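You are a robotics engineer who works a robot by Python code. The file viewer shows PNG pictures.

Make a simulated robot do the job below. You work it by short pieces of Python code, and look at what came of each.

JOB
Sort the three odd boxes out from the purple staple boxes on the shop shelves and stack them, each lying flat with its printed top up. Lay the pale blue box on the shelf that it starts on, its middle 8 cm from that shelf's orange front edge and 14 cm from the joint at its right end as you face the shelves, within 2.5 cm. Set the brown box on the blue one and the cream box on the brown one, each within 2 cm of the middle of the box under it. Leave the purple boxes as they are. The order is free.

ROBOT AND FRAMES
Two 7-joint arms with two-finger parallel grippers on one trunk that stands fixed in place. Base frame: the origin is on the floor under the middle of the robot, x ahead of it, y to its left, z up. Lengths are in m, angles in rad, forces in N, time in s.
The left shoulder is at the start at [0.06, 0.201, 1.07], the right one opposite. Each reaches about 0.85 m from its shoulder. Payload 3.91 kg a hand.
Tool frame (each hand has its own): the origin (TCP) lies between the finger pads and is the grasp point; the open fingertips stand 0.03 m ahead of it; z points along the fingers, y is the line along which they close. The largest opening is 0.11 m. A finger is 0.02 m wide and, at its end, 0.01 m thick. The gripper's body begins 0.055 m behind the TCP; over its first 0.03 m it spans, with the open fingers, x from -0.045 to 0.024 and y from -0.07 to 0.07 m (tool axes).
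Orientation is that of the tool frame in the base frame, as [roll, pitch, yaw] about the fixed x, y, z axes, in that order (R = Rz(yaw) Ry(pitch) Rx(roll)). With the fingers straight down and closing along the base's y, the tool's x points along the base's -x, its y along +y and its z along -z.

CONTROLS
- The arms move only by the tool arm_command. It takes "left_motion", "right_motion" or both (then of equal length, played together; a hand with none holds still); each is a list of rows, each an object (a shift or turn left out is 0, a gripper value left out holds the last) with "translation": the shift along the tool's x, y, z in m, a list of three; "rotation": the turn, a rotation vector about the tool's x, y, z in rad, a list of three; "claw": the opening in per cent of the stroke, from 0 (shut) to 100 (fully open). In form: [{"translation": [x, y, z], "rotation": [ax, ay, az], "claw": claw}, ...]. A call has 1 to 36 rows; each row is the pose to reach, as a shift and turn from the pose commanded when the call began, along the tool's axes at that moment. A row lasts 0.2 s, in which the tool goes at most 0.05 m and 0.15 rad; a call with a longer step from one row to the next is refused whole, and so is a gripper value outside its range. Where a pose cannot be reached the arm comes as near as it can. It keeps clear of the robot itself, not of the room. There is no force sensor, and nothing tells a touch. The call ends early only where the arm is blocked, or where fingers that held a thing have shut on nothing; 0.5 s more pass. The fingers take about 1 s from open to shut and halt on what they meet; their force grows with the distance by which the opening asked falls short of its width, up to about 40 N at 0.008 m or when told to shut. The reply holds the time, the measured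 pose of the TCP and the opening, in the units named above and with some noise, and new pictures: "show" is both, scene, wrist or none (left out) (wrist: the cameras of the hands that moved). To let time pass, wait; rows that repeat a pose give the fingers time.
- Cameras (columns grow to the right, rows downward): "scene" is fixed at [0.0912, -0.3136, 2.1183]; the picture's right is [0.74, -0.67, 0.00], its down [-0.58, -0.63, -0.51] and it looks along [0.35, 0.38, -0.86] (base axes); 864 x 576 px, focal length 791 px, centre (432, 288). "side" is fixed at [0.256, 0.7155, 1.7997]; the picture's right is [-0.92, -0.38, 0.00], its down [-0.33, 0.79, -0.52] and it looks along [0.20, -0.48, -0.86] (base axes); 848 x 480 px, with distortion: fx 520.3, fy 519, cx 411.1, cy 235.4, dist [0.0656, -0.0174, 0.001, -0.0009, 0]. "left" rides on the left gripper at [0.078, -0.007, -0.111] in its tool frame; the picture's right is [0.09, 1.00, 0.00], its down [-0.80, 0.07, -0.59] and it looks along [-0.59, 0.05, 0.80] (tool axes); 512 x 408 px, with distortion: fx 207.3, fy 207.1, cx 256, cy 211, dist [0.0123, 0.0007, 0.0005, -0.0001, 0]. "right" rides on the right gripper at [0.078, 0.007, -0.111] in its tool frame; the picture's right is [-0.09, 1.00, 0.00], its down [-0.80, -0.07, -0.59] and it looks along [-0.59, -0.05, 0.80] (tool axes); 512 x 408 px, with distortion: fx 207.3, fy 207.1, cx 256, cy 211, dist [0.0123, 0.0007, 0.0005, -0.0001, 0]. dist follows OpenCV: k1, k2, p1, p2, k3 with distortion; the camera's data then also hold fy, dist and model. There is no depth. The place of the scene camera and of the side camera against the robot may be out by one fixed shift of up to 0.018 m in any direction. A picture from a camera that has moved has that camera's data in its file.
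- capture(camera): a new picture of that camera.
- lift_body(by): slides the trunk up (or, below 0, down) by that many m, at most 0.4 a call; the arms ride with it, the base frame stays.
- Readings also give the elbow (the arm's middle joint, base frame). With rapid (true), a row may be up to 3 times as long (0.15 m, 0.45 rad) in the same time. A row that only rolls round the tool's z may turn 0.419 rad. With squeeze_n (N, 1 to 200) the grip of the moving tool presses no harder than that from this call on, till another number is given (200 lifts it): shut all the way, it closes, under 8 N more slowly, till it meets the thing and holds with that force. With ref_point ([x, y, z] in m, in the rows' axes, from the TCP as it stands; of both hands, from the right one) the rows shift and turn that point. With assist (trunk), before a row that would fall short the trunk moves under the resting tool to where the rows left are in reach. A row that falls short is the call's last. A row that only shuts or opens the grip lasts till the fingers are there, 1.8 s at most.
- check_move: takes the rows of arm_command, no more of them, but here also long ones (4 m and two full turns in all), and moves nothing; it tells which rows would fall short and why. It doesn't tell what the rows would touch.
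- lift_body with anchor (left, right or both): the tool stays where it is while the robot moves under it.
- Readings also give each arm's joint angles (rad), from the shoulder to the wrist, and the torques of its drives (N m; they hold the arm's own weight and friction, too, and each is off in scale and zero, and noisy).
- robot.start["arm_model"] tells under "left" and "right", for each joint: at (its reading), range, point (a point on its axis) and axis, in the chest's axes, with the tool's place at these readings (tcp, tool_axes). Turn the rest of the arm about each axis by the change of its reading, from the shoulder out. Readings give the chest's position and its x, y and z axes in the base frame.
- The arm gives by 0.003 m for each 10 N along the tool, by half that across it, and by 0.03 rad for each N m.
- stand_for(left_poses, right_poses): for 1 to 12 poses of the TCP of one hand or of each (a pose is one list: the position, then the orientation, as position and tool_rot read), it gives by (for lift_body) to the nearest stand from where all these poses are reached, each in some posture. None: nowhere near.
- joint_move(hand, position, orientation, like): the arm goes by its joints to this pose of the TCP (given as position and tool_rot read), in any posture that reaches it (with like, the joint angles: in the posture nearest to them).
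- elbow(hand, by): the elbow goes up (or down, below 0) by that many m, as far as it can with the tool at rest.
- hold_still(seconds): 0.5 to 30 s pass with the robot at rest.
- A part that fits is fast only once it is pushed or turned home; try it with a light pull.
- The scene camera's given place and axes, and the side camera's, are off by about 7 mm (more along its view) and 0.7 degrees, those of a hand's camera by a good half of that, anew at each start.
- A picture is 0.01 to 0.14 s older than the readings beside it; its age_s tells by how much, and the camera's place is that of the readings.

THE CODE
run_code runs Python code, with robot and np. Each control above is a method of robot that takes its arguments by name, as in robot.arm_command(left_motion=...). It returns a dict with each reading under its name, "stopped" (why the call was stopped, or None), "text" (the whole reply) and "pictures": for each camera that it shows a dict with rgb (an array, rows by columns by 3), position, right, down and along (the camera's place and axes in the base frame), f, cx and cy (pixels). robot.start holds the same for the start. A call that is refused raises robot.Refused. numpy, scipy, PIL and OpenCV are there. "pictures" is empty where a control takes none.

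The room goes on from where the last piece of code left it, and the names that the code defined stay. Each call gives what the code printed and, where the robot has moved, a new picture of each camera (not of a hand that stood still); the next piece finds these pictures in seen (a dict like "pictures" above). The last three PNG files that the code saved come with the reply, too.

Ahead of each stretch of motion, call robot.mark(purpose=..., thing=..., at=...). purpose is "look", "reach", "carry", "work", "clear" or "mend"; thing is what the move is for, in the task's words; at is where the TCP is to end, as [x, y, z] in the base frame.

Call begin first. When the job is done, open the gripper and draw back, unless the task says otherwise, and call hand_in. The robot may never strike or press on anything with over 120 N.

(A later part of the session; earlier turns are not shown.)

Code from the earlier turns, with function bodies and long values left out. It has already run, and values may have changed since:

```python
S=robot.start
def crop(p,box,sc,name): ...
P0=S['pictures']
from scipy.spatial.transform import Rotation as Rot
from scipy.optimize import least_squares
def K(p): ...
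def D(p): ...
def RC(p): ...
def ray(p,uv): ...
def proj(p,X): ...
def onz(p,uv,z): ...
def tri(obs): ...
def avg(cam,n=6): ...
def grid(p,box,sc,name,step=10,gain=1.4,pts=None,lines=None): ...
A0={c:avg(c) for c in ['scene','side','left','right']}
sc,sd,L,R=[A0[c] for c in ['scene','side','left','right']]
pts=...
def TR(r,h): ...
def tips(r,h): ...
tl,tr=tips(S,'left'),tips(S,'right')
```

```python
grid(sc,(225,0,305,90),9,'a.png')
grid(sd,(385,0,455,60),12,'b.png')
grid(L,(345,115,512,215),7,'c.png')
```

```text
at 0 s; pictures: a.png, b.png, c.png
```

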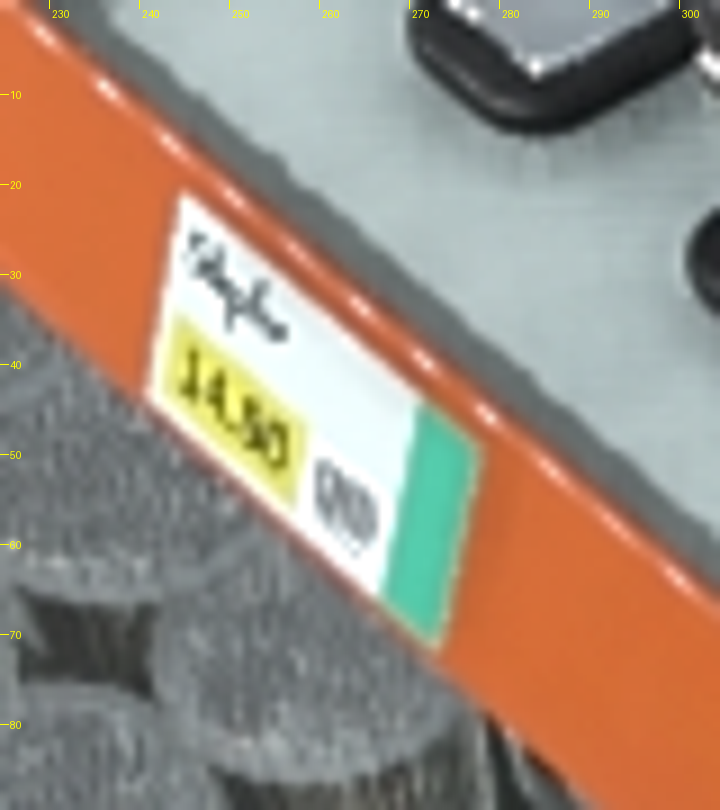

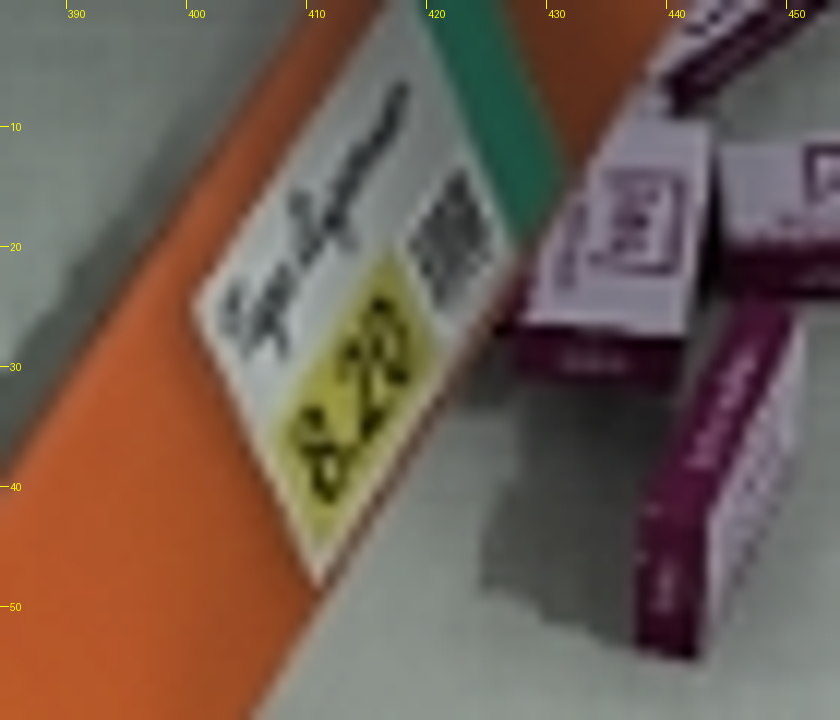

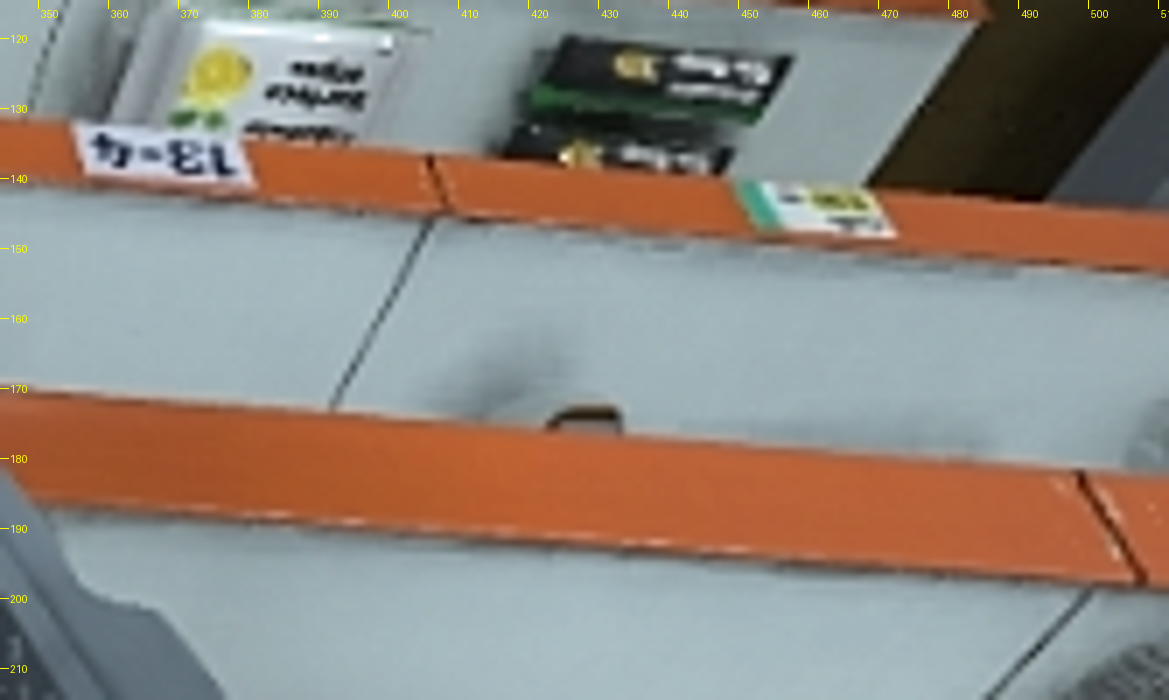

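```python
V={'sc':(sc,'scene'),'sd':(sd,'side'),'L':(L,'left'),'R':(R,'right')}
OB={
'bl_fr':dict(L=(172.8,213.2),R=(302.5,223.7),sd=(403.5,101.8)),
'bl_fl':dict(L=(197.3,207.3),R=(330.5,214.8),sd=(401.7,122.6)),
'bl_bl':dict(L=(204.3,219.8),R=(333.3,226),sd=(385.2,122.7),sc=(528,333)),
'bl_br':dict(L=(179.8,224.8),R=(306.7,234.8),sd=(387.3,101.3),sc=(564,349.7)),
'br_fr':dict(R=(257.6,225.4),sd=(426.2,69.7),sc=(601.3,416.7)),
'br_fl':dict(R=(277.2,217.6),sd=(426.5,84.9),sc=(570.2,403.5)),
'br_bl':dict(R=(283.3,228.5),sd=(409.7,84.9),sc=(579,384)),
'br_br':dict(R=(264.4,236),sd=(410.3,69.5),sc=(609,396.5)),
'br_bot_fl':dict(R=(276,212.2),sd=(426,92.3),sc=(568.6,408.8)),
'br_bot_fr':dict(R=(257.3,219.8),sc=(598.8,421.3)),
'jr_top':dict(R=(308.5,184),sd=(445.2,118.8)),
'jr_bot':dict(R=(306.2,168),sd=(452.5,133.3),L=(173.6,156)),
'jl_top':dict(sc=(232.8,140.8),sd=(273,454.7),L=(507.9,197.6)),
'jl_bot':dict(sc=(228.5,159),sd=(288.6,463.2),L=(498.6,181.8)),
'speck':dict(sc=(448,264.2),sd=(345.8,192.3),L=(283.2,221.6),R=(414.7,216.8)),
'speck2':dict(L=(325,146.5),R=(414,131.8),sc=(362,321.5)),
'pu_bfr':dict(sc=(419.5,265.7),L=(298.7,209.7),R=(435.7,202.6),sd=(356.8,210)),
'pu_bfl':dict(sd=(323.3,264.5),R=(499.5,199.6)),
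'st1':dict(sd=(282,205.5),sc=(244.7,20.5)),
'st2':dict(sd=(317.7,152),sc=(278,49.3)),
'st3':dict(sd=(333.5,174),sc=(273.2,72.3)),
'st4':dict(sd=(300.3,226.8),sc=(240.6,43.6)),
'tp1':dict(sd=(400.5,25),sc=(389.3,145.3)),
'tp4':dict(sd=(411,48.7),sc=(382,168.6)),
'tp3':dict(sd=(431.8,14),sc=(422,203.5)),
'lab1':dict(L=(381,141.3),R=(482,114.3)),
'lab2':dict(L=(356.8,139.4),R=(452,117.7)),
}
pl,Rl=TR(S,'left');pr,Rr=TR(S,'right')
# known points (tool frame) 
KN=[('L',tl[0],(179.5,190)),('L',tl[1],(175.8,166.3)),('L',tl[2],(323.8,200.3)),('L',tl[3],(331.3,178.8)),
    ('R',tr[0],(186.8,198.8)),('R',tr[1],(179.8,177.3)),('R',tr[2],(326,188.8)),('R',tr[3],(328.8,165.4)),
    ('sc',pl+Rl@np.array([-.01,-.065,.03]),(402.5,336.3)),('sc',pl+Rl@np.array([.01,-.065,.03]),(391,345.5)),
    ('sd',pl+Rl@np.array([-.01,.065,.03]),(474.5,126.8)),('sd',pl+Rl@np.array([.01,.065,.03]),(487.5,130.5))]
cams=['scene','side','left','right']
def corr(p,c):
    q=dict(p); Rc=RC(p); q['position']=np.array(p['position'])+Rc.T@c[:3]
    R2=Rot.from_rotvec(c[3:]).as_matrix()@Rc
    q['right'],q['down'],q['along']=R2; return q
def bundle(V,OB,KN,extra,verbose=True):
    names=list(OB)
    X0=np.array([tri([(V[v][0],uv) for v,uv in OB[n].items()])[0] for n in names])
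    def res(x):
        C=dict(zip(cams,x[:24].reshape(4,6))); X=dict(zip(names,x[24:].reshape(-1,3)))
        Q={v:corr(p,C[c]) for v,(p,c) in V.items()}
        r=[]
        for n in names:
            for v,uv in OB[n].items(): r+=list((proj(Q[v],X[n])[0]-uv)/0.5)
        for v,Y,uv in KN: r+=list((proj(Q[v],Y)[0]-uv)/1.0)
        for c in cams:
            h=c in('left','right')
            r+=list(C[c][:3]/(0.003 if h else 0.01))+list(C[c][3:]/(0.005 if h else 0.009))
        r+=extra(X)
        return np.array(r)
    s=least_squares(res,np.r_[np.zeros(24),X0.ravel()],loss='soft_l1',f_scale=2,x_scale=0.01)
    C=dict(zip(cams,s.x[:24].reshape(4,6))); X=dict(zip(names,s.x[24:].reshape(-1,3)))
    sdv=np.sqrt(np.diag(np.linalg.inv(s.jac.T@s.jac)))[24:].reshape(-1,3)
    if verbose:
        print('rms',np.sqrt(np.mean(s.fun**2)),C)
        for n,e in zip(names,sdv): print(n,X[n],e,max(np.abs(proj(corr(V[v][0],C[V[v][1]]),X[n])[0]-uv).max() for v,uv in OB[n].items()).round(1))
    return C,X
def extra(X):
    r=[]
    for g in [['speck','pu_bfr','pu_bfl','br_bot_fl','br_bot_fr'],['bl_fr','bl_fl','bl_bl','bl_br'],['br_fr','br_fl','br_bl','br_br'],['jr_top','jl_top'],['jr_bot','jl_bot'],['st1','st2','tp1'],['st3','st4','tp3','tp4']]:
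        z=np.array([X[n][2] for n in g]); r+=list((z-z.mean())/0.0007)
    return r
C,X=bundle(V,OB,KN,extra)
```

```text
rms 0.3886270431814326 {'scene': array([ 0.0006,  0.0078,  0.0031,  0.0036, -0.0012,  0.001 ]), 'side': array([ 0.0047, -0.002 ,  0.0017, -0.0027, -0.0028,  0.0033]), 'left': array([ 0.0006, -0.0022,  0.0062,  0.0033, -0.0039, -0.0008]), 'right': array([-0.0016,  0.0013,  0.0021, -0.0018, -0.0008, -0.0003])}
bl_fr [ 0.5876 -0.0594  0.9792] [0.0018 0.0012 0.0021] 0.4
bl_fl [ 0.5663 -0.0007  0.9796] [0.0017 0.0011 0.0021] 0.6
bl_bl [0.6003 0.0116 0.9793] [0.0018 0.001  0.0021] 0.3
bl_br [ 0.6215 -0.0478  0.9792] [0.0019 0.0011 0.0021] 0.5
br_fr [ 0.5764 -0.1639  0.9872] [0.0019 0.0012 0.0022] 0.2
br_fl [ 0.5575 -0.1183  0.9875] [0.0017 0.0011 0.0022] 0.2
br_bl [ 0.5915 -0.1052  0.9871] [0.0019 0.0011 0.0022] 0.2
br_br [ 0.6098 -0.1502  0.9874] [0.002  0.0012 0.0022] 0.2
br_bot_fl [ 0.558  -0.1188  0.9665] [0.0017 0.0011 0.0022] 0.3
br_bot_fr [ 0.5769 -0.1637  0.9666] [0.0019 0.0012 0.0022] 0.1
jr_top [ 0.487  -0.0519  0.9742] [0.0015 0.0011 0.0021] 0.3
jr_bot [ 0.4674 -0.0513  0.9384] [0.0015 0.0011 0.0023] 0.4
jl_top [0.4845 0.67   0.974 ] [0.0021 0.0037 0.0021] 0.4
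jl_bot [0.466  0.6696 0.938 ] [0.0021 0.0038 0.0023] 0.2
speck [0.6006 0.2    0.9664] [0.0019 0.0014 0.0021] 0.3
speck2 [0.5224 0.3774 0.6143] [0.0038 0.0054 0.0102] 0.1
pu_bfr [0.5623 0.2302 0.9667] [0.0017 0.0015 0.0021] 0.2
pu_bfl [0.5664 0.3606 0.9666] [0.002  0.0021 0.0022] 0.1
st1 [0.4815 0.4886 1.3732] [0.0016 0.0021 0.0017] 0.1
st2 [0.4816 0.4138 1.3731] [0.0015 0.0018 0.0017] 0.1
st3 [0.4673 0.4134 1.3421] [0.0014 0.0018 0.0015] 0.1
st4 [0.4672 0.4885 1.3421] [0.0016 0.0021 0.0015] 0.2
tp1 [0.4824 0.1896 1.3731] [0.0012 0.0013 0.0016] 0.1
tp4 [0.468  0.1889 1.3417] [0.0011 0.0012 0.0015] 0.2
tp3 [0.4682 0.1146 1.3424] [0.0011 0.0011 0.0014] 0.1
lab1 [0.4851 0.566  0.6215] [0.004  0.0089 0.0115] 0.1
lab2 [0.4877 0.4818 0.6159] [0.0038 0.0072 0.0109] 0.0
at 0 s; pictures: none, as the robot has not moved
```

```python
Q={v:corr(p,C[c]) for v,(p,c) in V.items()}
ZS=0.9665
print('cream bot fr',onz(Q['sc'],(563,342.5),ZS),onz(Q['L'],(186.3,225.5),ZS))
print('cream bot fl',onz(Q['sc'],(541.5,324.5),ZS),onz(Q['L'],(205.8,226.7),ZS),onz(Q['sd'],(370,122),ZS))
print('cream top fr',tri([(Q['sc'],(564.8,337.3)),(Q['L'],(184.5,231.5))]))
print('cream top fl',tri([(Q['sc'],(543,318.5)),(Q['L'],(204.3,232.2))]))
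for uv in [(184.5,231.5),(204.3,232.2),(204.7,243.3),(186,242.5)]: print(onz(Q['L'],uv,0.986))
print('joint',onz(Q['L'],(183,242),ZS),onz(Q['R'],(307.3,188),ZS),onz(Q['sc'],(577,343),ZS))
print('back',onz(Q['R'],(480,263),ZS))
ln=[([0.467,0.67,1.34],[0.9,0.67,1.34]),([0.467,0.67,1.30],[0.9,0.67,1.30]),([0.467,0.67,1.26],[0.9,0.67,1.26]),([0.467,0.67,1.2],[0.9,0.67,1.2])]
grid(Q['L'],(400,240,512,408),6,'a.png',lines=ln)
grid(Q['R'],(0,200,130,408),5,'b.png')
wl=pl+Rl@np.array([0,0,-0.205])
grid(Q['sc'],(260,130,420,350),5,'c.png',gain=2,pts=[wl,wl+[0,0,0.04],wl+[0,0,0.05],wl+[0,0,0.06],L['position']])
```

```text
cream bot fr [ 0.6357 -0.0349  0.9665] [ 0.6337 -0.0365  0.9665]
cream bot fl [0.634  0.0113 0.9665] [0.6335 0.0111 0.9665] [0.6357 0.0121 0.9665]
cream top fr (array([ 0.635 , -0.0355,  0.9869]), [array([ 0., -0.]), array([-0., -0.])])
cream top fl (array([0.6341, 0.0114, 0.9863]), [array([-0. ,  0.2]), array([0. , 0.1])])
[ 0.6358 -0.0358  0.986 ]
[0.6341 0.0112 0.986 ]
[0.672 0.01  0.986]
[ 0.6731 -0.0363  0.986 ]
joint [ 0.6922 -0.0513  0.9665] [ 0.5004 -0.0518  0.9665] [ 0.6518 -0.0507  0.9665]
back [0.7815 0.4322 0.9665]
at 0 s; pictures: a.png, b.png, c.png
```

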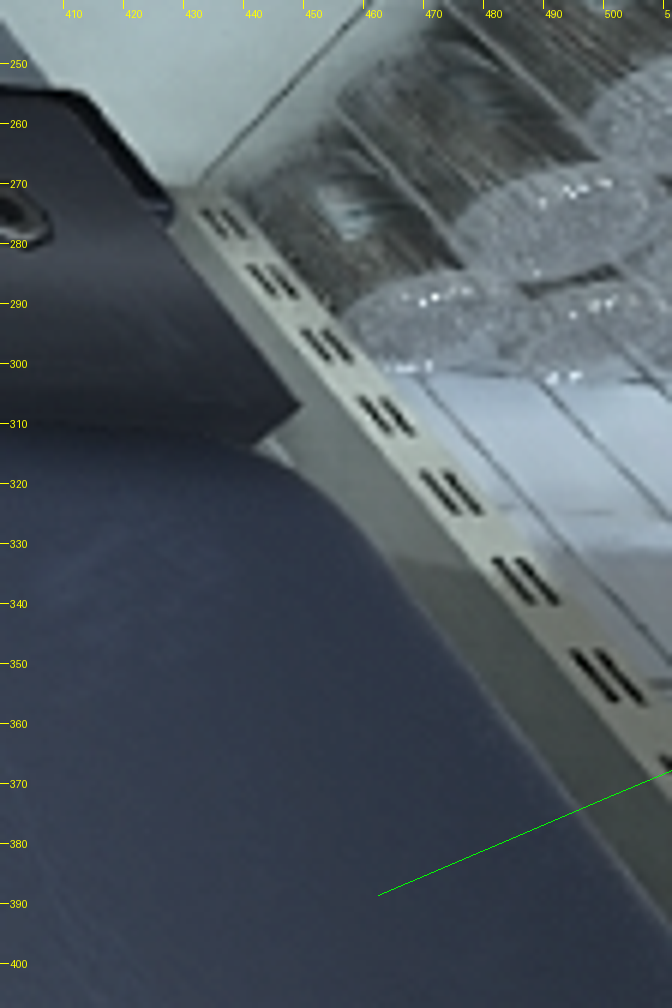

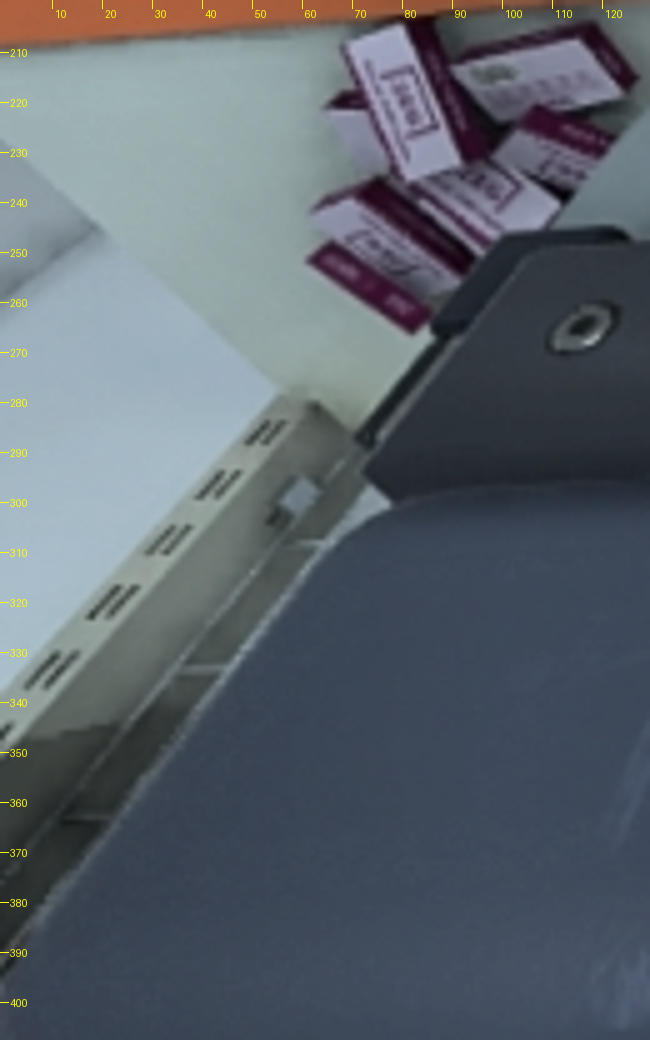

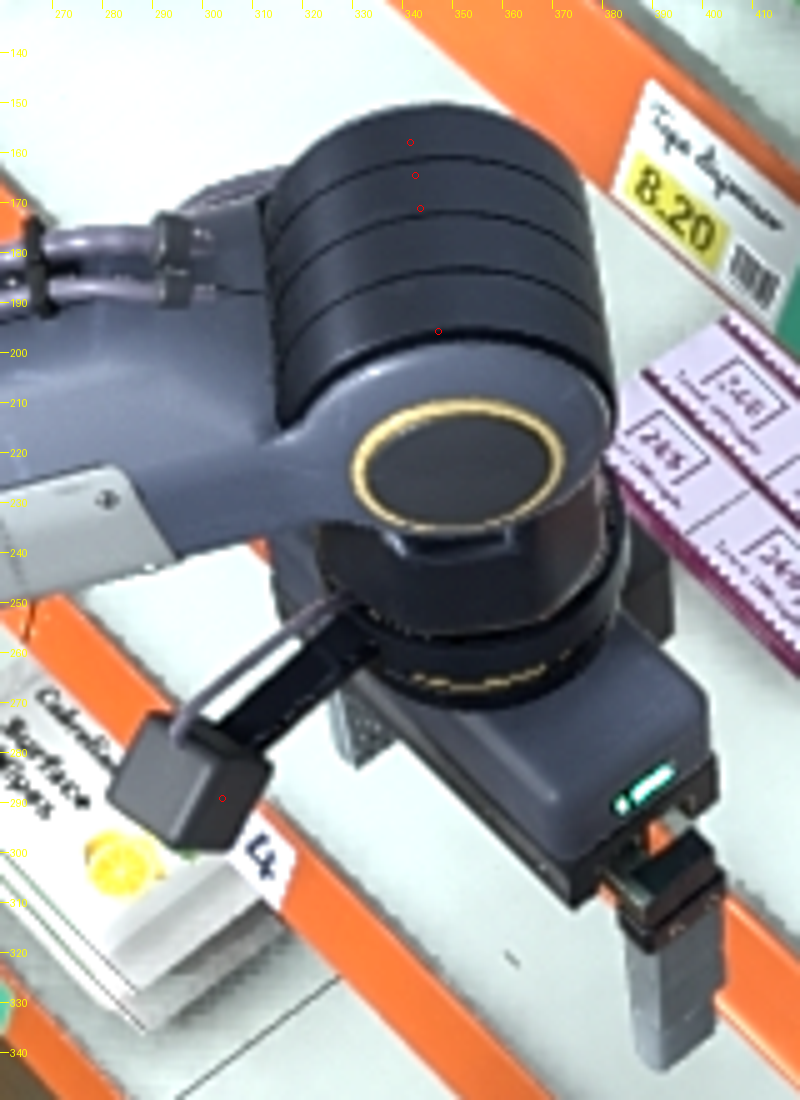

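```python
AM=S['arm_model']
def fk(h,q,chest):
    m=AM[h]; T=np.eye(4); P=[]
    for i in range(7):
        p=np.array(m['point'][i]);a=np.array(m['axis'][i]);a/=np.linalg.norm(a)
        P.append(T[:3,:3]@p+T[:3,3]+chest)
        Rm=Rot.from_rotvec(a*(q[i]-m['at'][i])).as_matrix();M=np.eye(4);M[:3,:3]=Rm;M[:3,3]=p-Rm@p;T=T@M
    return T[:3,:3]@m['tcp']+T[:3,3]+chest,T[:3,:3]@np.array(m['tool_axes']).T,np.array(P)
R0=np.diag([-1.,1,-1])
def ori(yaw,tilt): return Rot.from_euler('z',yaw,degrees=True).as_matrix()@Rot.from_euler('y',-tilt,degrees=True).as_matrix()@R0
print(ori(0,20))
def ik(h,p,Rm,chest,q0):
    rg=np.array(AM[h]['range'])
    def f(q):
        a,b,P=fk(h,q,chest); return np.r_[(a-p)*100,Rot.from_matrix(b@Rm.T).as_rotvec()*30,(q-q0)*0.05]
    s=least_squares(f,q0,bounds=(rg[:,0],rg[:,1])); return s.x,np.linalg.norm(s.fun[:6])
BL=np.array([0.5939,-0.0241]);BR=np.array([0.5838,-0.1344]);CR=np.array([0.6535,-0.0125]);TG=np.array([0.561,0.0885])
for tilt in (15,20,25):
  for dz in (0,-0.08,-0.13):
    print('tilt',tilt,'dz',dz)
    ch=np.array(S['chest position'])+[0,0,dz]; q=np.array(S['right_joint angles'])
    for n,xy,z,yaw in [('bl',BL,0.999,20),('tg',TG,1.05,0),('br',BR,1.0,22),('cr',CR,1.0,1),('crup',CR,1.045,1)]:
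        Rm=ori(yaw,tilt); p=np.r_[xy-0.022*Rm[:2,2],z]
        q,e=ik('right',p,Rm,ch,q); _,_,P=fk('right',q,ch)
        seg=np.linspace(P[3],P[5],30); d=np.hypot(np.maximum(0.467-seg[:,0],0),np.maximum(1.338-seg[:,2],0)).min()
        print('  ',n,round(e,3),q.round(2),P[3].round(3),P[5].round(3),'axis clr',round(d,3))
```

```text
[[-0.9397  0.      0.342 ]
 [ 0.      1.      0.    ]
 [-0.342   0.     -0.9397]]
tilt 15 dz 0
   bl 0.0 [-0.16  0.86  0.38  1.29 -0.74  1.02  0.4 ] [ 0.313 -0.238  1.292] [ 0.539 -0.044  1.197] axis clr 0.102
   tg 0.0 [-0.5   0.95  0.3   1.08 -0.72  1.24  0.91] [ 0.302 -0.145  1.301] [0.502 0.088 1.248] axis clr 0.078
   br 0.0 [ 0.09  0.7   0.41  1.45 -0.7   0.96  0.18] [ 0.278 -0.306  1.307] [ 0.529 -0.156  1.198] axis clr 0.104
   cr 0.0 [-0.26  1.04  0.29  0.94 -0.73  1.16  0.63] [ 0.342 -0.187  1.257] [ 0.595 -0.014  1.198] axis clr 0.107
   crup 0.0 [-0.29  1.01  0.3   0.85 -0.71  1.27  0.59] [ 0.335 -0.184  1.268] [ 0.595 -0.014  1.243] axis clr 0.082
tilt 15 dz -0.08
   bl 0.0 [-0.21  0.79  0.41  1.16 -0.68  1.21  0.34] [ 0.295 -0.236  1.232] [ 0.539 -0.044  1.197] axis clr 0.13
   tg 0.0 [-0.55  0.92  0.33  0.89 -0.7   1.45  0.83] [ 0.29  -0.14   1.231] [0.502 0.088 1.248] axis clr 0.09
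   br 0.0 [ 0.03  0.62  0.43  1.32 -0.61  1.15  0.11] [ 0.257 -0.3    1.248] [ 0.529 -0.156  1.198] axis clr 0.127
   cr 0.0 [-0.33  1.    0.29  0.77 -0.68  1.36  0.55] [ 0.329 -0.178  1.194] [ 0.595 -0.014  1.198] axis clr 0.14
   crup 0.0 [-0.37  1.01  0.3   0.61 -0.68  1.49  0.5 ] [ 0.327 -0.166  1.196] [ 0.595 -0.014  1.243] axis clr 0.095
tilt 15 dz -0.13
   bl 0.0 [-0.25  0.77  0.42  1.04 -0.65  1.35  0.3 ] [ 0.288 -0.23   1.189] [ 0.539 -0.044  1.197] axis clr 0.141
   tg 0.0 [-0.59  0.94  0.33  0.7  -0.69  1.6   0.76] [ 0.286 -0.126  1.182] [0.502 0.088 1.248] axis clr 0.09
   br 0.0 [-0.02  0.59  0.42  1.2  -0.57  1.28  0.07] [ 0.249 -0.293  1.206] [ 0.529 -0.156  1.198] axis clr 0.138
   cr 0.0 [-0.38  1.01  0.29  0.59 -0.67  1.51  0.49] [ 0.326 -0.164  1.146] [ 0.595 -0.014  1.198] axis clr 0.14
   crup 0.0 [-0.44  1.07  0.28  0.32 -0.68  1.68  0.4 ] [ 0.329 -0.138  1.136] [ 0.595 -0.014  1.243] axis clr 0.095
tilt 20 dz 0
   bl 0.0 [-0.15  0.82  0.37  1.39 -0.79  0.89  0.46] [ 0.303 -0.246  1.301] [ 0.521 -0.051  1.192] axis clr 0.106
   tg 0.0 [-0.51  0.91  0.28  1.18 -0.79  1.14  0.99] [ 0.293 -0.149  1.311] [0.483 0.088 1.243] axis clr 0.084
   br 0.0 [ 0.12  0.66  0.43  1.53 -0.74  0.83  0.21] [ 0.267 -0.315  1.313] [ 0.512 -0.164  1.193] axis clr 0.111
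   cr 0.0 [-0.27  0.99  0.27  1.06 -0.8   1.04  0.71] [ 0.333 -0.194  1.27 ] [ 0.576 -0.014  1.193] axis clr 0.105
   crup 0.0 [-0.29  0.96  0.3   0.98 -0.77  1.15  0.66] [ 0.325 -0.194  1.282] [ 0.576 -0.014  1.238] axis clr 0.08
tilt 20 dz -0.08
   bl 0.0 [-0.18  0.74  0.42  1.27 -0.72  1.09  0.38] [ 0.283 -0.247  1.241] [ 0.521 -0.051  1.192] axis clr 0.132
   tg 0.0 [-0.55  0.87  0.32  1.   -0.75  1.35  0.89] [ 0.28  -0.148  1.243] [0.483 0.088 1.243] axis clr 0.095
   br 0.0 [ 0.06  0.57  0.44  1.41 -0.62  1.03  0.13] [ 0.243 -0.309  1.254] [ 0.512 -0.164  1.193] axis clr 0.132
   cr 0.0 [-0.32  0.93  0.28  0.91 -0.73  1.23  0.62] [ 0.318 -0.188  1.21 ] [ 0.576 -0.014  1.193] axis clr 0.138
   crup 0.0 [-0.36  0.93  0.29  0.78 -0.71  1.35  0.56] [ 0.314 -0.181  1.214] [ 0.576 -0.014  1.238] axis clr 0.1
tilt 20 dz -0.13
   bl 0.0 [-0.22  0.71  0.44  1.15 -0.68  1.22  0.34] [ 0.275 -0.243  1.198] [ 0.521 -0.051  1.192] axis clr 0.145
   tg 0.0 [-0.59  0.87  0.33  0.83 -0.74  1.49  0.82] [ 0.275 -0.139  1.195] [0.483 0.088 1.243] axis clr 0.095
   br 0.0 [ 0.01  0.54  0.43  1.3  -0.57  1.16  0.08] [ 0.233 -0.302  1.213] [ 0.512 -0.164  1.193] axis clr 0.142
   cr 0.0 [-0.37  0.93  0.27  0.76 -0.7   1.36  0.55] [ 0.312 -0.179  1.165] [ 0.576 -0.014  1.193] axis clr 0.145
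   crup 0.0 [-0.41  0.95  0.28  0.58 -0.69  1.5   0.48] [ 0.312 -0.164  1.163] [ 0.576 -0.014  1.238] axis clr 0.1
tilt 25 dz 0
   bl 0.0 [-0.14  0.78  0.36  1.48 -0.86  0.77  0.54] [ 0.294 -0.251  1.31 ] [ 0.504 -0.057  1.185] axis clr 0.113
   tg 0.0 [-0.53  0.87  0.26  1.27 -0.87  1.06  1.08] [ 0.283 -0.151  1.32 ] [0.465 0.088 1.236] axis clr 0.094
   br 0.0 [ 0.16  0.63  0.44  1.61 -0.79  0.71  0.26] [ 0.257 -0.323  1.317] [ 0.495 -0.17   1.186] axis clr 0.12
   cr 0.0 [-0.27  0.95  0.26  1.16 -0.88  0.93  0.81] [ 0.325 -0.199  1.281] [ 0.558 -0.014  1.186] axis clr 0.106
   crup 0.0 [-0.29  0.91  0.29  1.1  -0.84  1.03  0.75] [ 0.316 -0.201  1.293] [ 0.558 -0.014  1.231] axis clr 0.081
tilt 25 dz -0.08
   bl 0.0 [-0.17  0.69  0.42  1.36 -0.76  0.96  0.44] [ 0.272 -0.256  1.248] [ 0.504 -0.057  1.185] axis clr 0.138
   tg 0.0 [-0.56  0.83  0.31  1.1  -0.82  1.25  0.96] [ 0.27  -0.155  1.252] [0.465 0.088 1.236] axis clr 0.102
   br 0.0 [ 0.1   0.53  0.46  1.49 -0.64  0.9   0.15] [ 0.229 -0.317  1.26 ] [ 0.495 -0.17   1.186] axis clr 0.139
   cr 0.0 [-0.32  0.88  0.27  1.03 -0.79  1.11  0.69] [ 0.307 -0.197  1.222] [ 0.558 -0.014  1.186] axis clr 0.138
   crup 0.0 [-0.35  0.86  0.29  0.92 -0.76  1.22  0.63] [ 0.302 -0.193  1.228] [ 0.558 -0.014  1.231] axis clr 0.107
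tilt 25 dz -0.13
   bl 0.0 [-0.2   0.66  0.44  1.26 -0.71  1.09  0.38] [ 0.263 -0.254  1.206] [ 0.504 -0.057  1.185] axis clr 0.149
   tg 0.0 [-0.59  0.82  0.33  0.95 -0.8   1.39  0.89] [ 0.265 -0.149  1.205] [0.465 0.088 1.236] axis clr 0.102
   br 0.0 [ 0.05  0.49  0.45  1.39 -0.57  1.03  0.1 ] [ 0.218 -0.31   1.219] [ 0.495 -0.17   1.186] axis clr 0.148
   cr 0.0 [-0.37  0.86  0.26  0.91 -0.74  1.23  0.62] [ 0.299 -0.189  1.18 ] [ 0.558 -0.014  1.186] axis clr 0.152
   crup 0.0 [-0.4   0.87  0.27  0.75 -0.73  1.36  0.56] [ 0.298 -0.18   1.181] [ 0.558 -0.014  1.231] axis clr 0.107
at 0 s; pictures: none, as the robot has not moved
```

```python
from scipy.spatial.transform import Slerp
from scipy.interpolate import BSpline
def state(n=5):
    rs=[robot.capture(camera='right') for i in range(n)]
    return rs
r_=robot.capture(camera='right'); print([k for k in r_ if k!='text'])
def bez(ctrl,vmax=0.035,nmin=3):
    ctrl=np.array(ctrl,float); k=min(3,len(ctrl)-1)
    kn=np.r_[[0]*k,np.linspace(0,1,len(ctrl)-k+1),[1]*k]
    P=BSpline(kn,ctrl,k)(np.linspace(0,1,400)); s=np.r_[0,np.cumsum(np.linalg.norm(np.diff(P,axis=0),axis=1))]
    n=max(nmin,int(np.ceil(s[-1]*1.5/vmax))); t=np.arange(1,n+1)/n; u=3*t*t-2*t**3
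    return np.array([np.interp(u*s[-1],s,P[:,i]) for i in range(3)]).T,u
def mkrows(p0,Ra,P,u,Rb,claw=None,rwin=(0,1),cwin=(0,1)):
    rv=Rot.from_matrix(Ra.T@Rb).as_rotvec(); rows=[]
    w=lambda x,a:float(np.clip((x-a[0])/(a[1]-a[0]),0,1))
    for p,x in zip(P,u):
        row={'translation':[float(v) for v in Ra.T@(p-p0)],'rotation':[float(v) for v in rv*w(x,rwin)]}
        if claw is not None: row['claw']=float(claw[0]+(claw[1]-claw[0])*w(x,cwin))
        rows.append(row)
    return rows
def show(r,h='right'):
    print(r['t'],'stopped',r['stopped'],r[h+'_position'],r[h+'_tool_rot'],'w',r[h+'_width'],'elbow',r[h+'_elbow'],'chest',r.get('chest position'),'tq',r[h+'_joint torques'])
def gpose(xy,yaw,zb,h,clr=0.003):
    Rm=ori(yaw,20); c=Rm@np.array([0.001,0,0.03-(h-clr-0.003)/2])
    return np.r_[xy-c[:2],zb+0.0316+clr],Rm
g,Rg=gpose(BL,19.85,ZS,0.013); pre=g+np.array([-0.008,-0.003,0.045])
robot.mark(purpose='reach',thing='pale blue box',at=[float(v) for v in g])
r=robot.lift_body(by=-0.09); show(r); show(r,'left')
p0,Ra=TR(r,'right'); pl0,Rla=TR(r,'left')
P,u=bez([p0,[0.42,-0.11,1.07],pre+[-0.05,-0.02,0.015],pre],vmax=0.04)
rows=mkrows(p0,Ra,P,u,Rg,claw=(100,77),rwin=(0,0.85))
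PL=pl0+np.outer(u,np.array([0.335,0.25,pl0[2]])-pl0)
lrows=mkrows(pl0,Rla,PL,u,Rla)
print(P)
ck=robot.check_move(right_motion=rows,left_motion=lrows); print(ck['text'])
```

```text
['stopped', 'taken', 'pictures']
1.7 stopped None [0.3477, -0.147, 1.1459] [3.14, -0.002, -3.141] w 0.11 elbow [0.0861, -0.3128, 1.2954] chest [0.001, 0.0003, 0.9814] tq [-1.68, -6.31, 1.24, -5.79, 0.03, 0.0, 0.0]
1.7 stopped None [0.3615, 0.1095, 1.1634] [3.141, -0.001, -3.141] w 0.1098 elbow [0.1055, 0.2786, 1.305] chest [0.001, 0.0003, 0.9814] tq [-2.27, -5.08, 1.49, -6.2, 0.01, -0.07, 0.07]
[[ 0.352  -0.1448  1.1415]
 [ 0.3643 -0.1384  1.1301]
 [ 0.3839 -0.1282  1.1149]
 [ 0.4096 -0.1146  1.0991]
 [ 0.4397 -0.0987  1.0847]
 [ 0.4719 -0.0818  1.073 ]
 [ 0.5037 -0.0653  1.0639]
 [ 0.5327 -0.0507  1.057 ]
 [ 0.5564 -0.0394  1.0517]
 [ 0.5724 -0.0323  1.0478]
 [ 0.5783 -0.0299  1.0461]]
every row is in reach
at 2 s; pictures: scene, right, left, side
```

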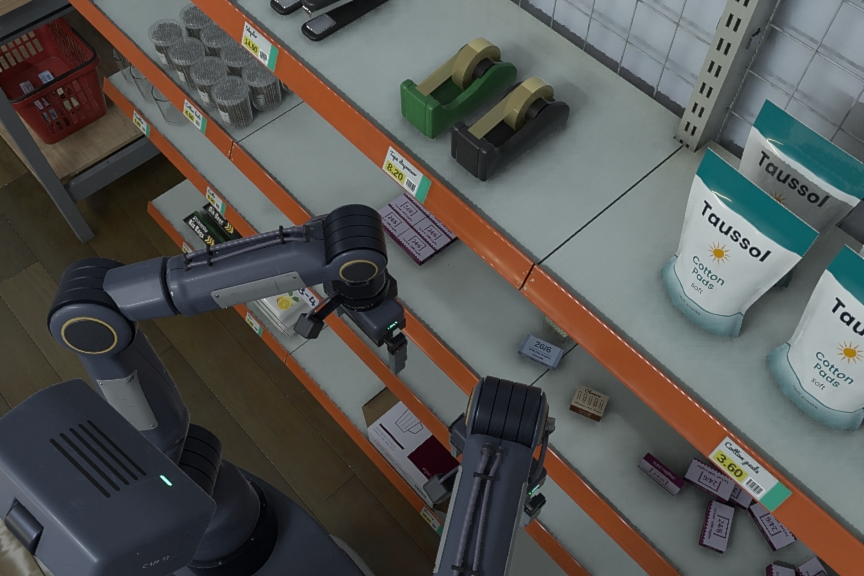

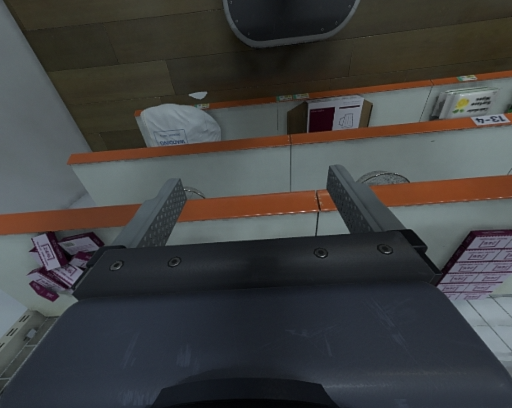

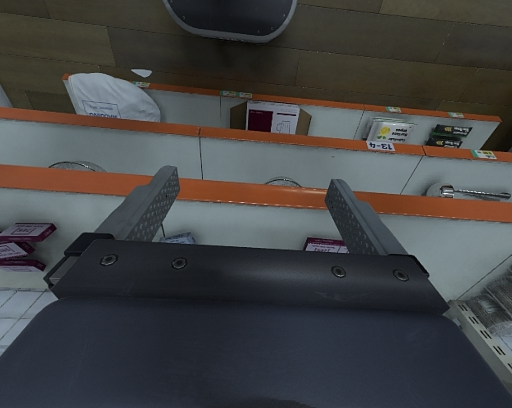

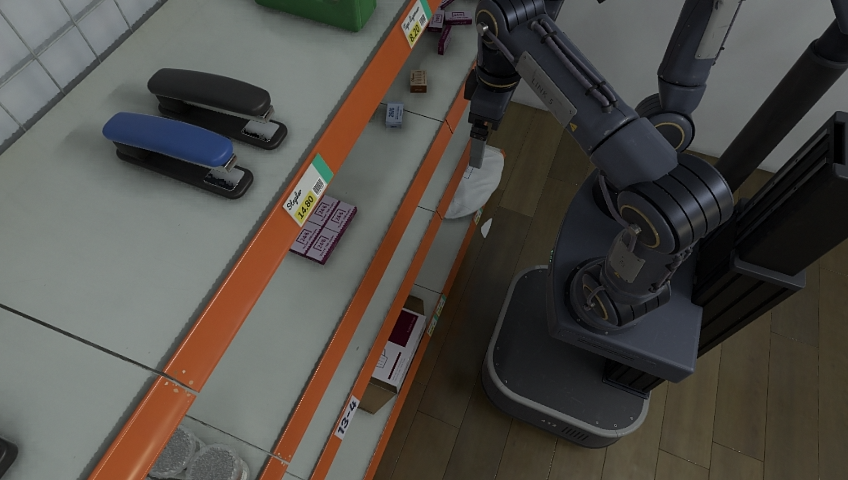

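```python
A1={c:avg(c) for c in ['scene','right']}
P,u=bez([p0,[0.40,-0.12,1.06],pre+[-0.06,-0.025,0.008],pre],vmax=0.04)
rows=mkrows(p0,Ra,P,u,Rg,claw=(100,77),rwin=(0,0.75))
PL=pl0+np.outer(u,np.array([0.335,0.25,pl0[2]])-pl0)
lrows=mkrows(pl0,Rla,PL,u,Rla)
def wclr(p0,Ra,rows):
    o=[]
    for w in rows:
        Rm=Ra@Rot.from_rotvec(w['rotation']).as_matrix(); p=p0+Ra@np.array(w['translation']); W=p-0.205*Rm[:,2]
        o.append(np.hypot(max(0.467-W[0],0),max(1.338-W[2],0)))
    return np.array(o)
print(wclr(p0,Ra,rows))
ck=robot.check_move(right_motion=rows,left_motion=lrows); print(ck['text'])
assert wclr(p0,Ra,rows).min()>0.085 and 'every row' in ck['text']
r=robot.arm_command(right_motion=rows,left_motion=lrows); show(r); show(r,'left')
cmd=(pre.copy(),Rg.copy()); print(pre,Rot.from_matrix(Rg).as_euler('xyz'))
def boxl(xy,yaw,dim,zb):
    Rz=Rot.from_euler('z',yaw,degrees=True).as_matrix()
    c=[np.r_[xy,zb]+Rz@np.array([a*dim[0]/2,b*dim[1]/2,z]) for z in(0,dim[2]) for a,b in[(-1,-1),(-1,1),(1,1),(1,-1)]]
    return [(c[4+i],c[4+(i+1)%4]) for i in range(4)]+[(c[0],c[1]),(c[0],c[4]),(c[1],c[5])]
dBL,dBR,dCR=(0.036,0.063,0.013),(0.036,0.049,0.021),(0.038,0.047,0.020)
A2={c:avg(c) for c in ['right','side']}; r2=r
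grid(corr(A2['right'],C['right']),(60,100,380,280),4,'a.png',lines=boxl(BL,19.85,dBL,ZS)+boxl(BR,22.3,dBR,ZS)+boxl(CR,1.3,dCR,ZS),pts=tips(r,'right'))
```

```text
[0.1176 0.1134 0.1071 0.1001 0.094  0.0906 0.0912 0.0934 0.0965 0.0985
 0.0993]
every row is in reach
5.0 stopped None [0.5767, -0.0287, 1.0469] [-3.14, 0.348, -2.796] w 0.0851 elbow [0.2663, -0.2467, 1.2459] chest [0.0016, 0.0004, 0.9802] tq [-4.64, -14.22, 2.75, -5.69, -0.03, -0.39, -0.02]
5.0 stopped None [0.3318, 0.2515, 1.1622] [3.141, -0.001, -3.141] w 0.1098 elbow [0.039, 0.328, 1.2946] chest [0.0016, 0.0004, 0.9802] tq [-1.65, -1.04, 2.2, -6.62, 0.04, 0.11, 0.01]
[ 0.5783 -0.0299  1.0461] [-3.1416  0.3491 -2.7951]
at 5 s; pictures: scene, right, left, side, a.png
```

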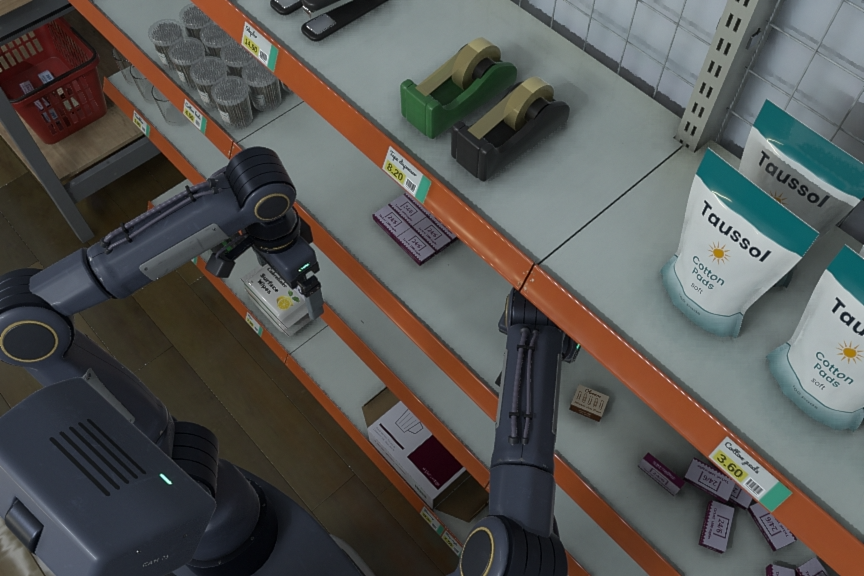

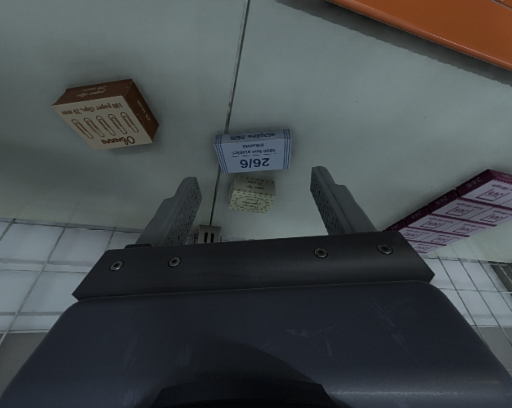

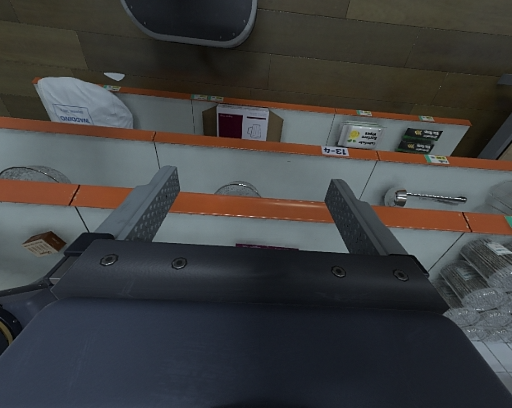

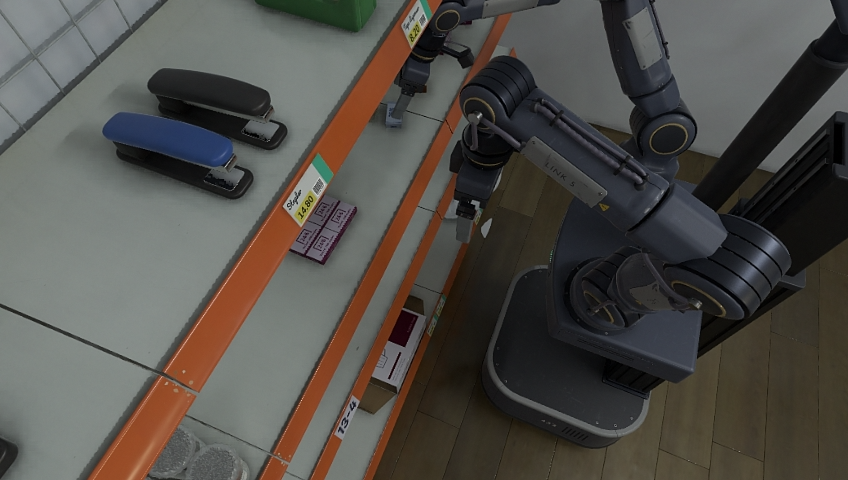

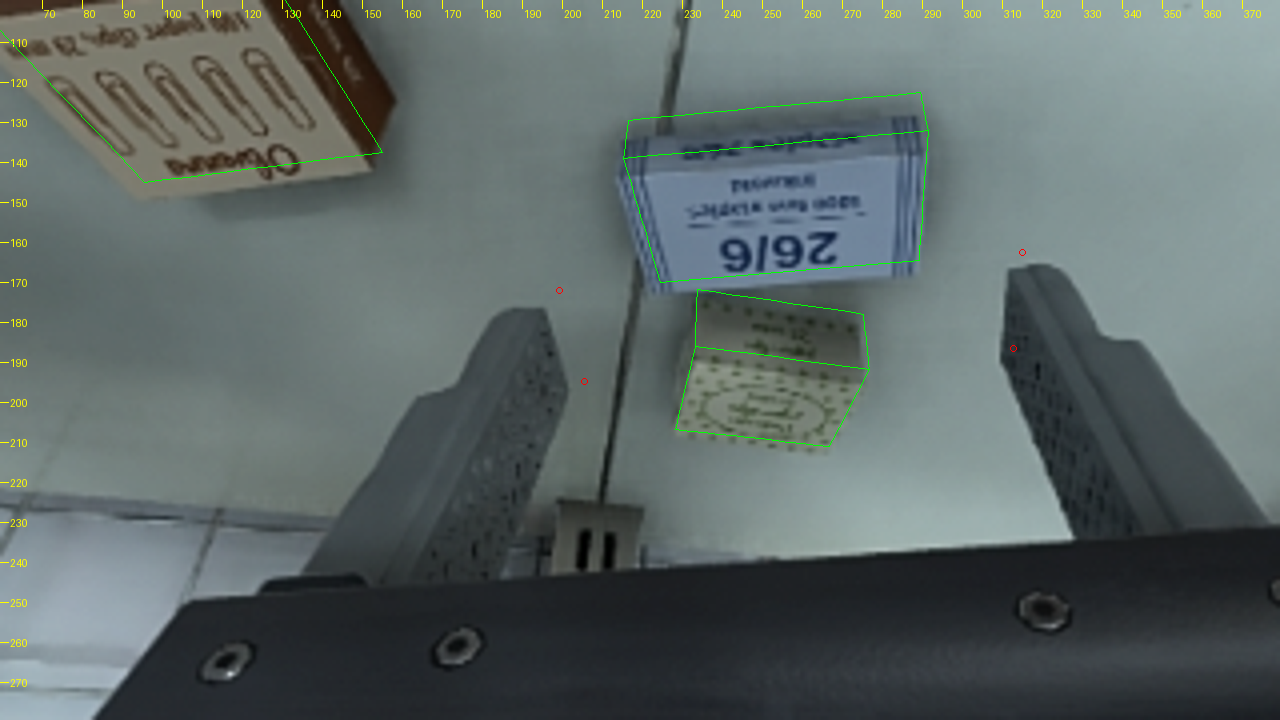

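```python
ps=np.array([robot.capture(camera='right')['pictures']['right']['position'] for i in range(8)]); print(ps, A2['right']['position'])
p_,R_=TR(r,'right'); print(R_.T@(A2['right']['position']-p_), Rr.T@(P0['right']['position']-pr), Rr.T@(R['position']-pr), Rl.T@(P0['left']['position']-pl), Rl.T@(L['position']-pl))
grid(A2['right'],(200,115,305,220),9,'a.png',gain=1.8)
grid(A2['right'],(40,70,170,160),9,'b.png',gain=1.8)
grid(A1['scene'],(505,305,585,380),11,'c.png')
```

```text
[[ 0.4706 -0.0595  1.1264]
 [ 0.4706 -0.0595  1.1264]
 [ 0.4706 -0.0595  1.1264]
 [ 0.4706 -0.0595  1.1264]
 [ 0.4706 -0.0595  1.1264]
 [ 0.4706 -0.0595  1.1264]
 [ 0.4706 -0.0595  1.1264]
 [ 0.4706 -0.0595  1.1264]] [ 0.4706 -0.0595  1.1264]
[ 0.0765  0.0068 -0.1123] [ 0.0788  0.0103 -0.1107] [ 0.0788  0.0103 -0.1107] [ 0.0773 -0.0062 -0.1111] [ 0.0773 -0.0062 -0.1111]
at 5 s; pictures: a.png, b.png, c.png
```

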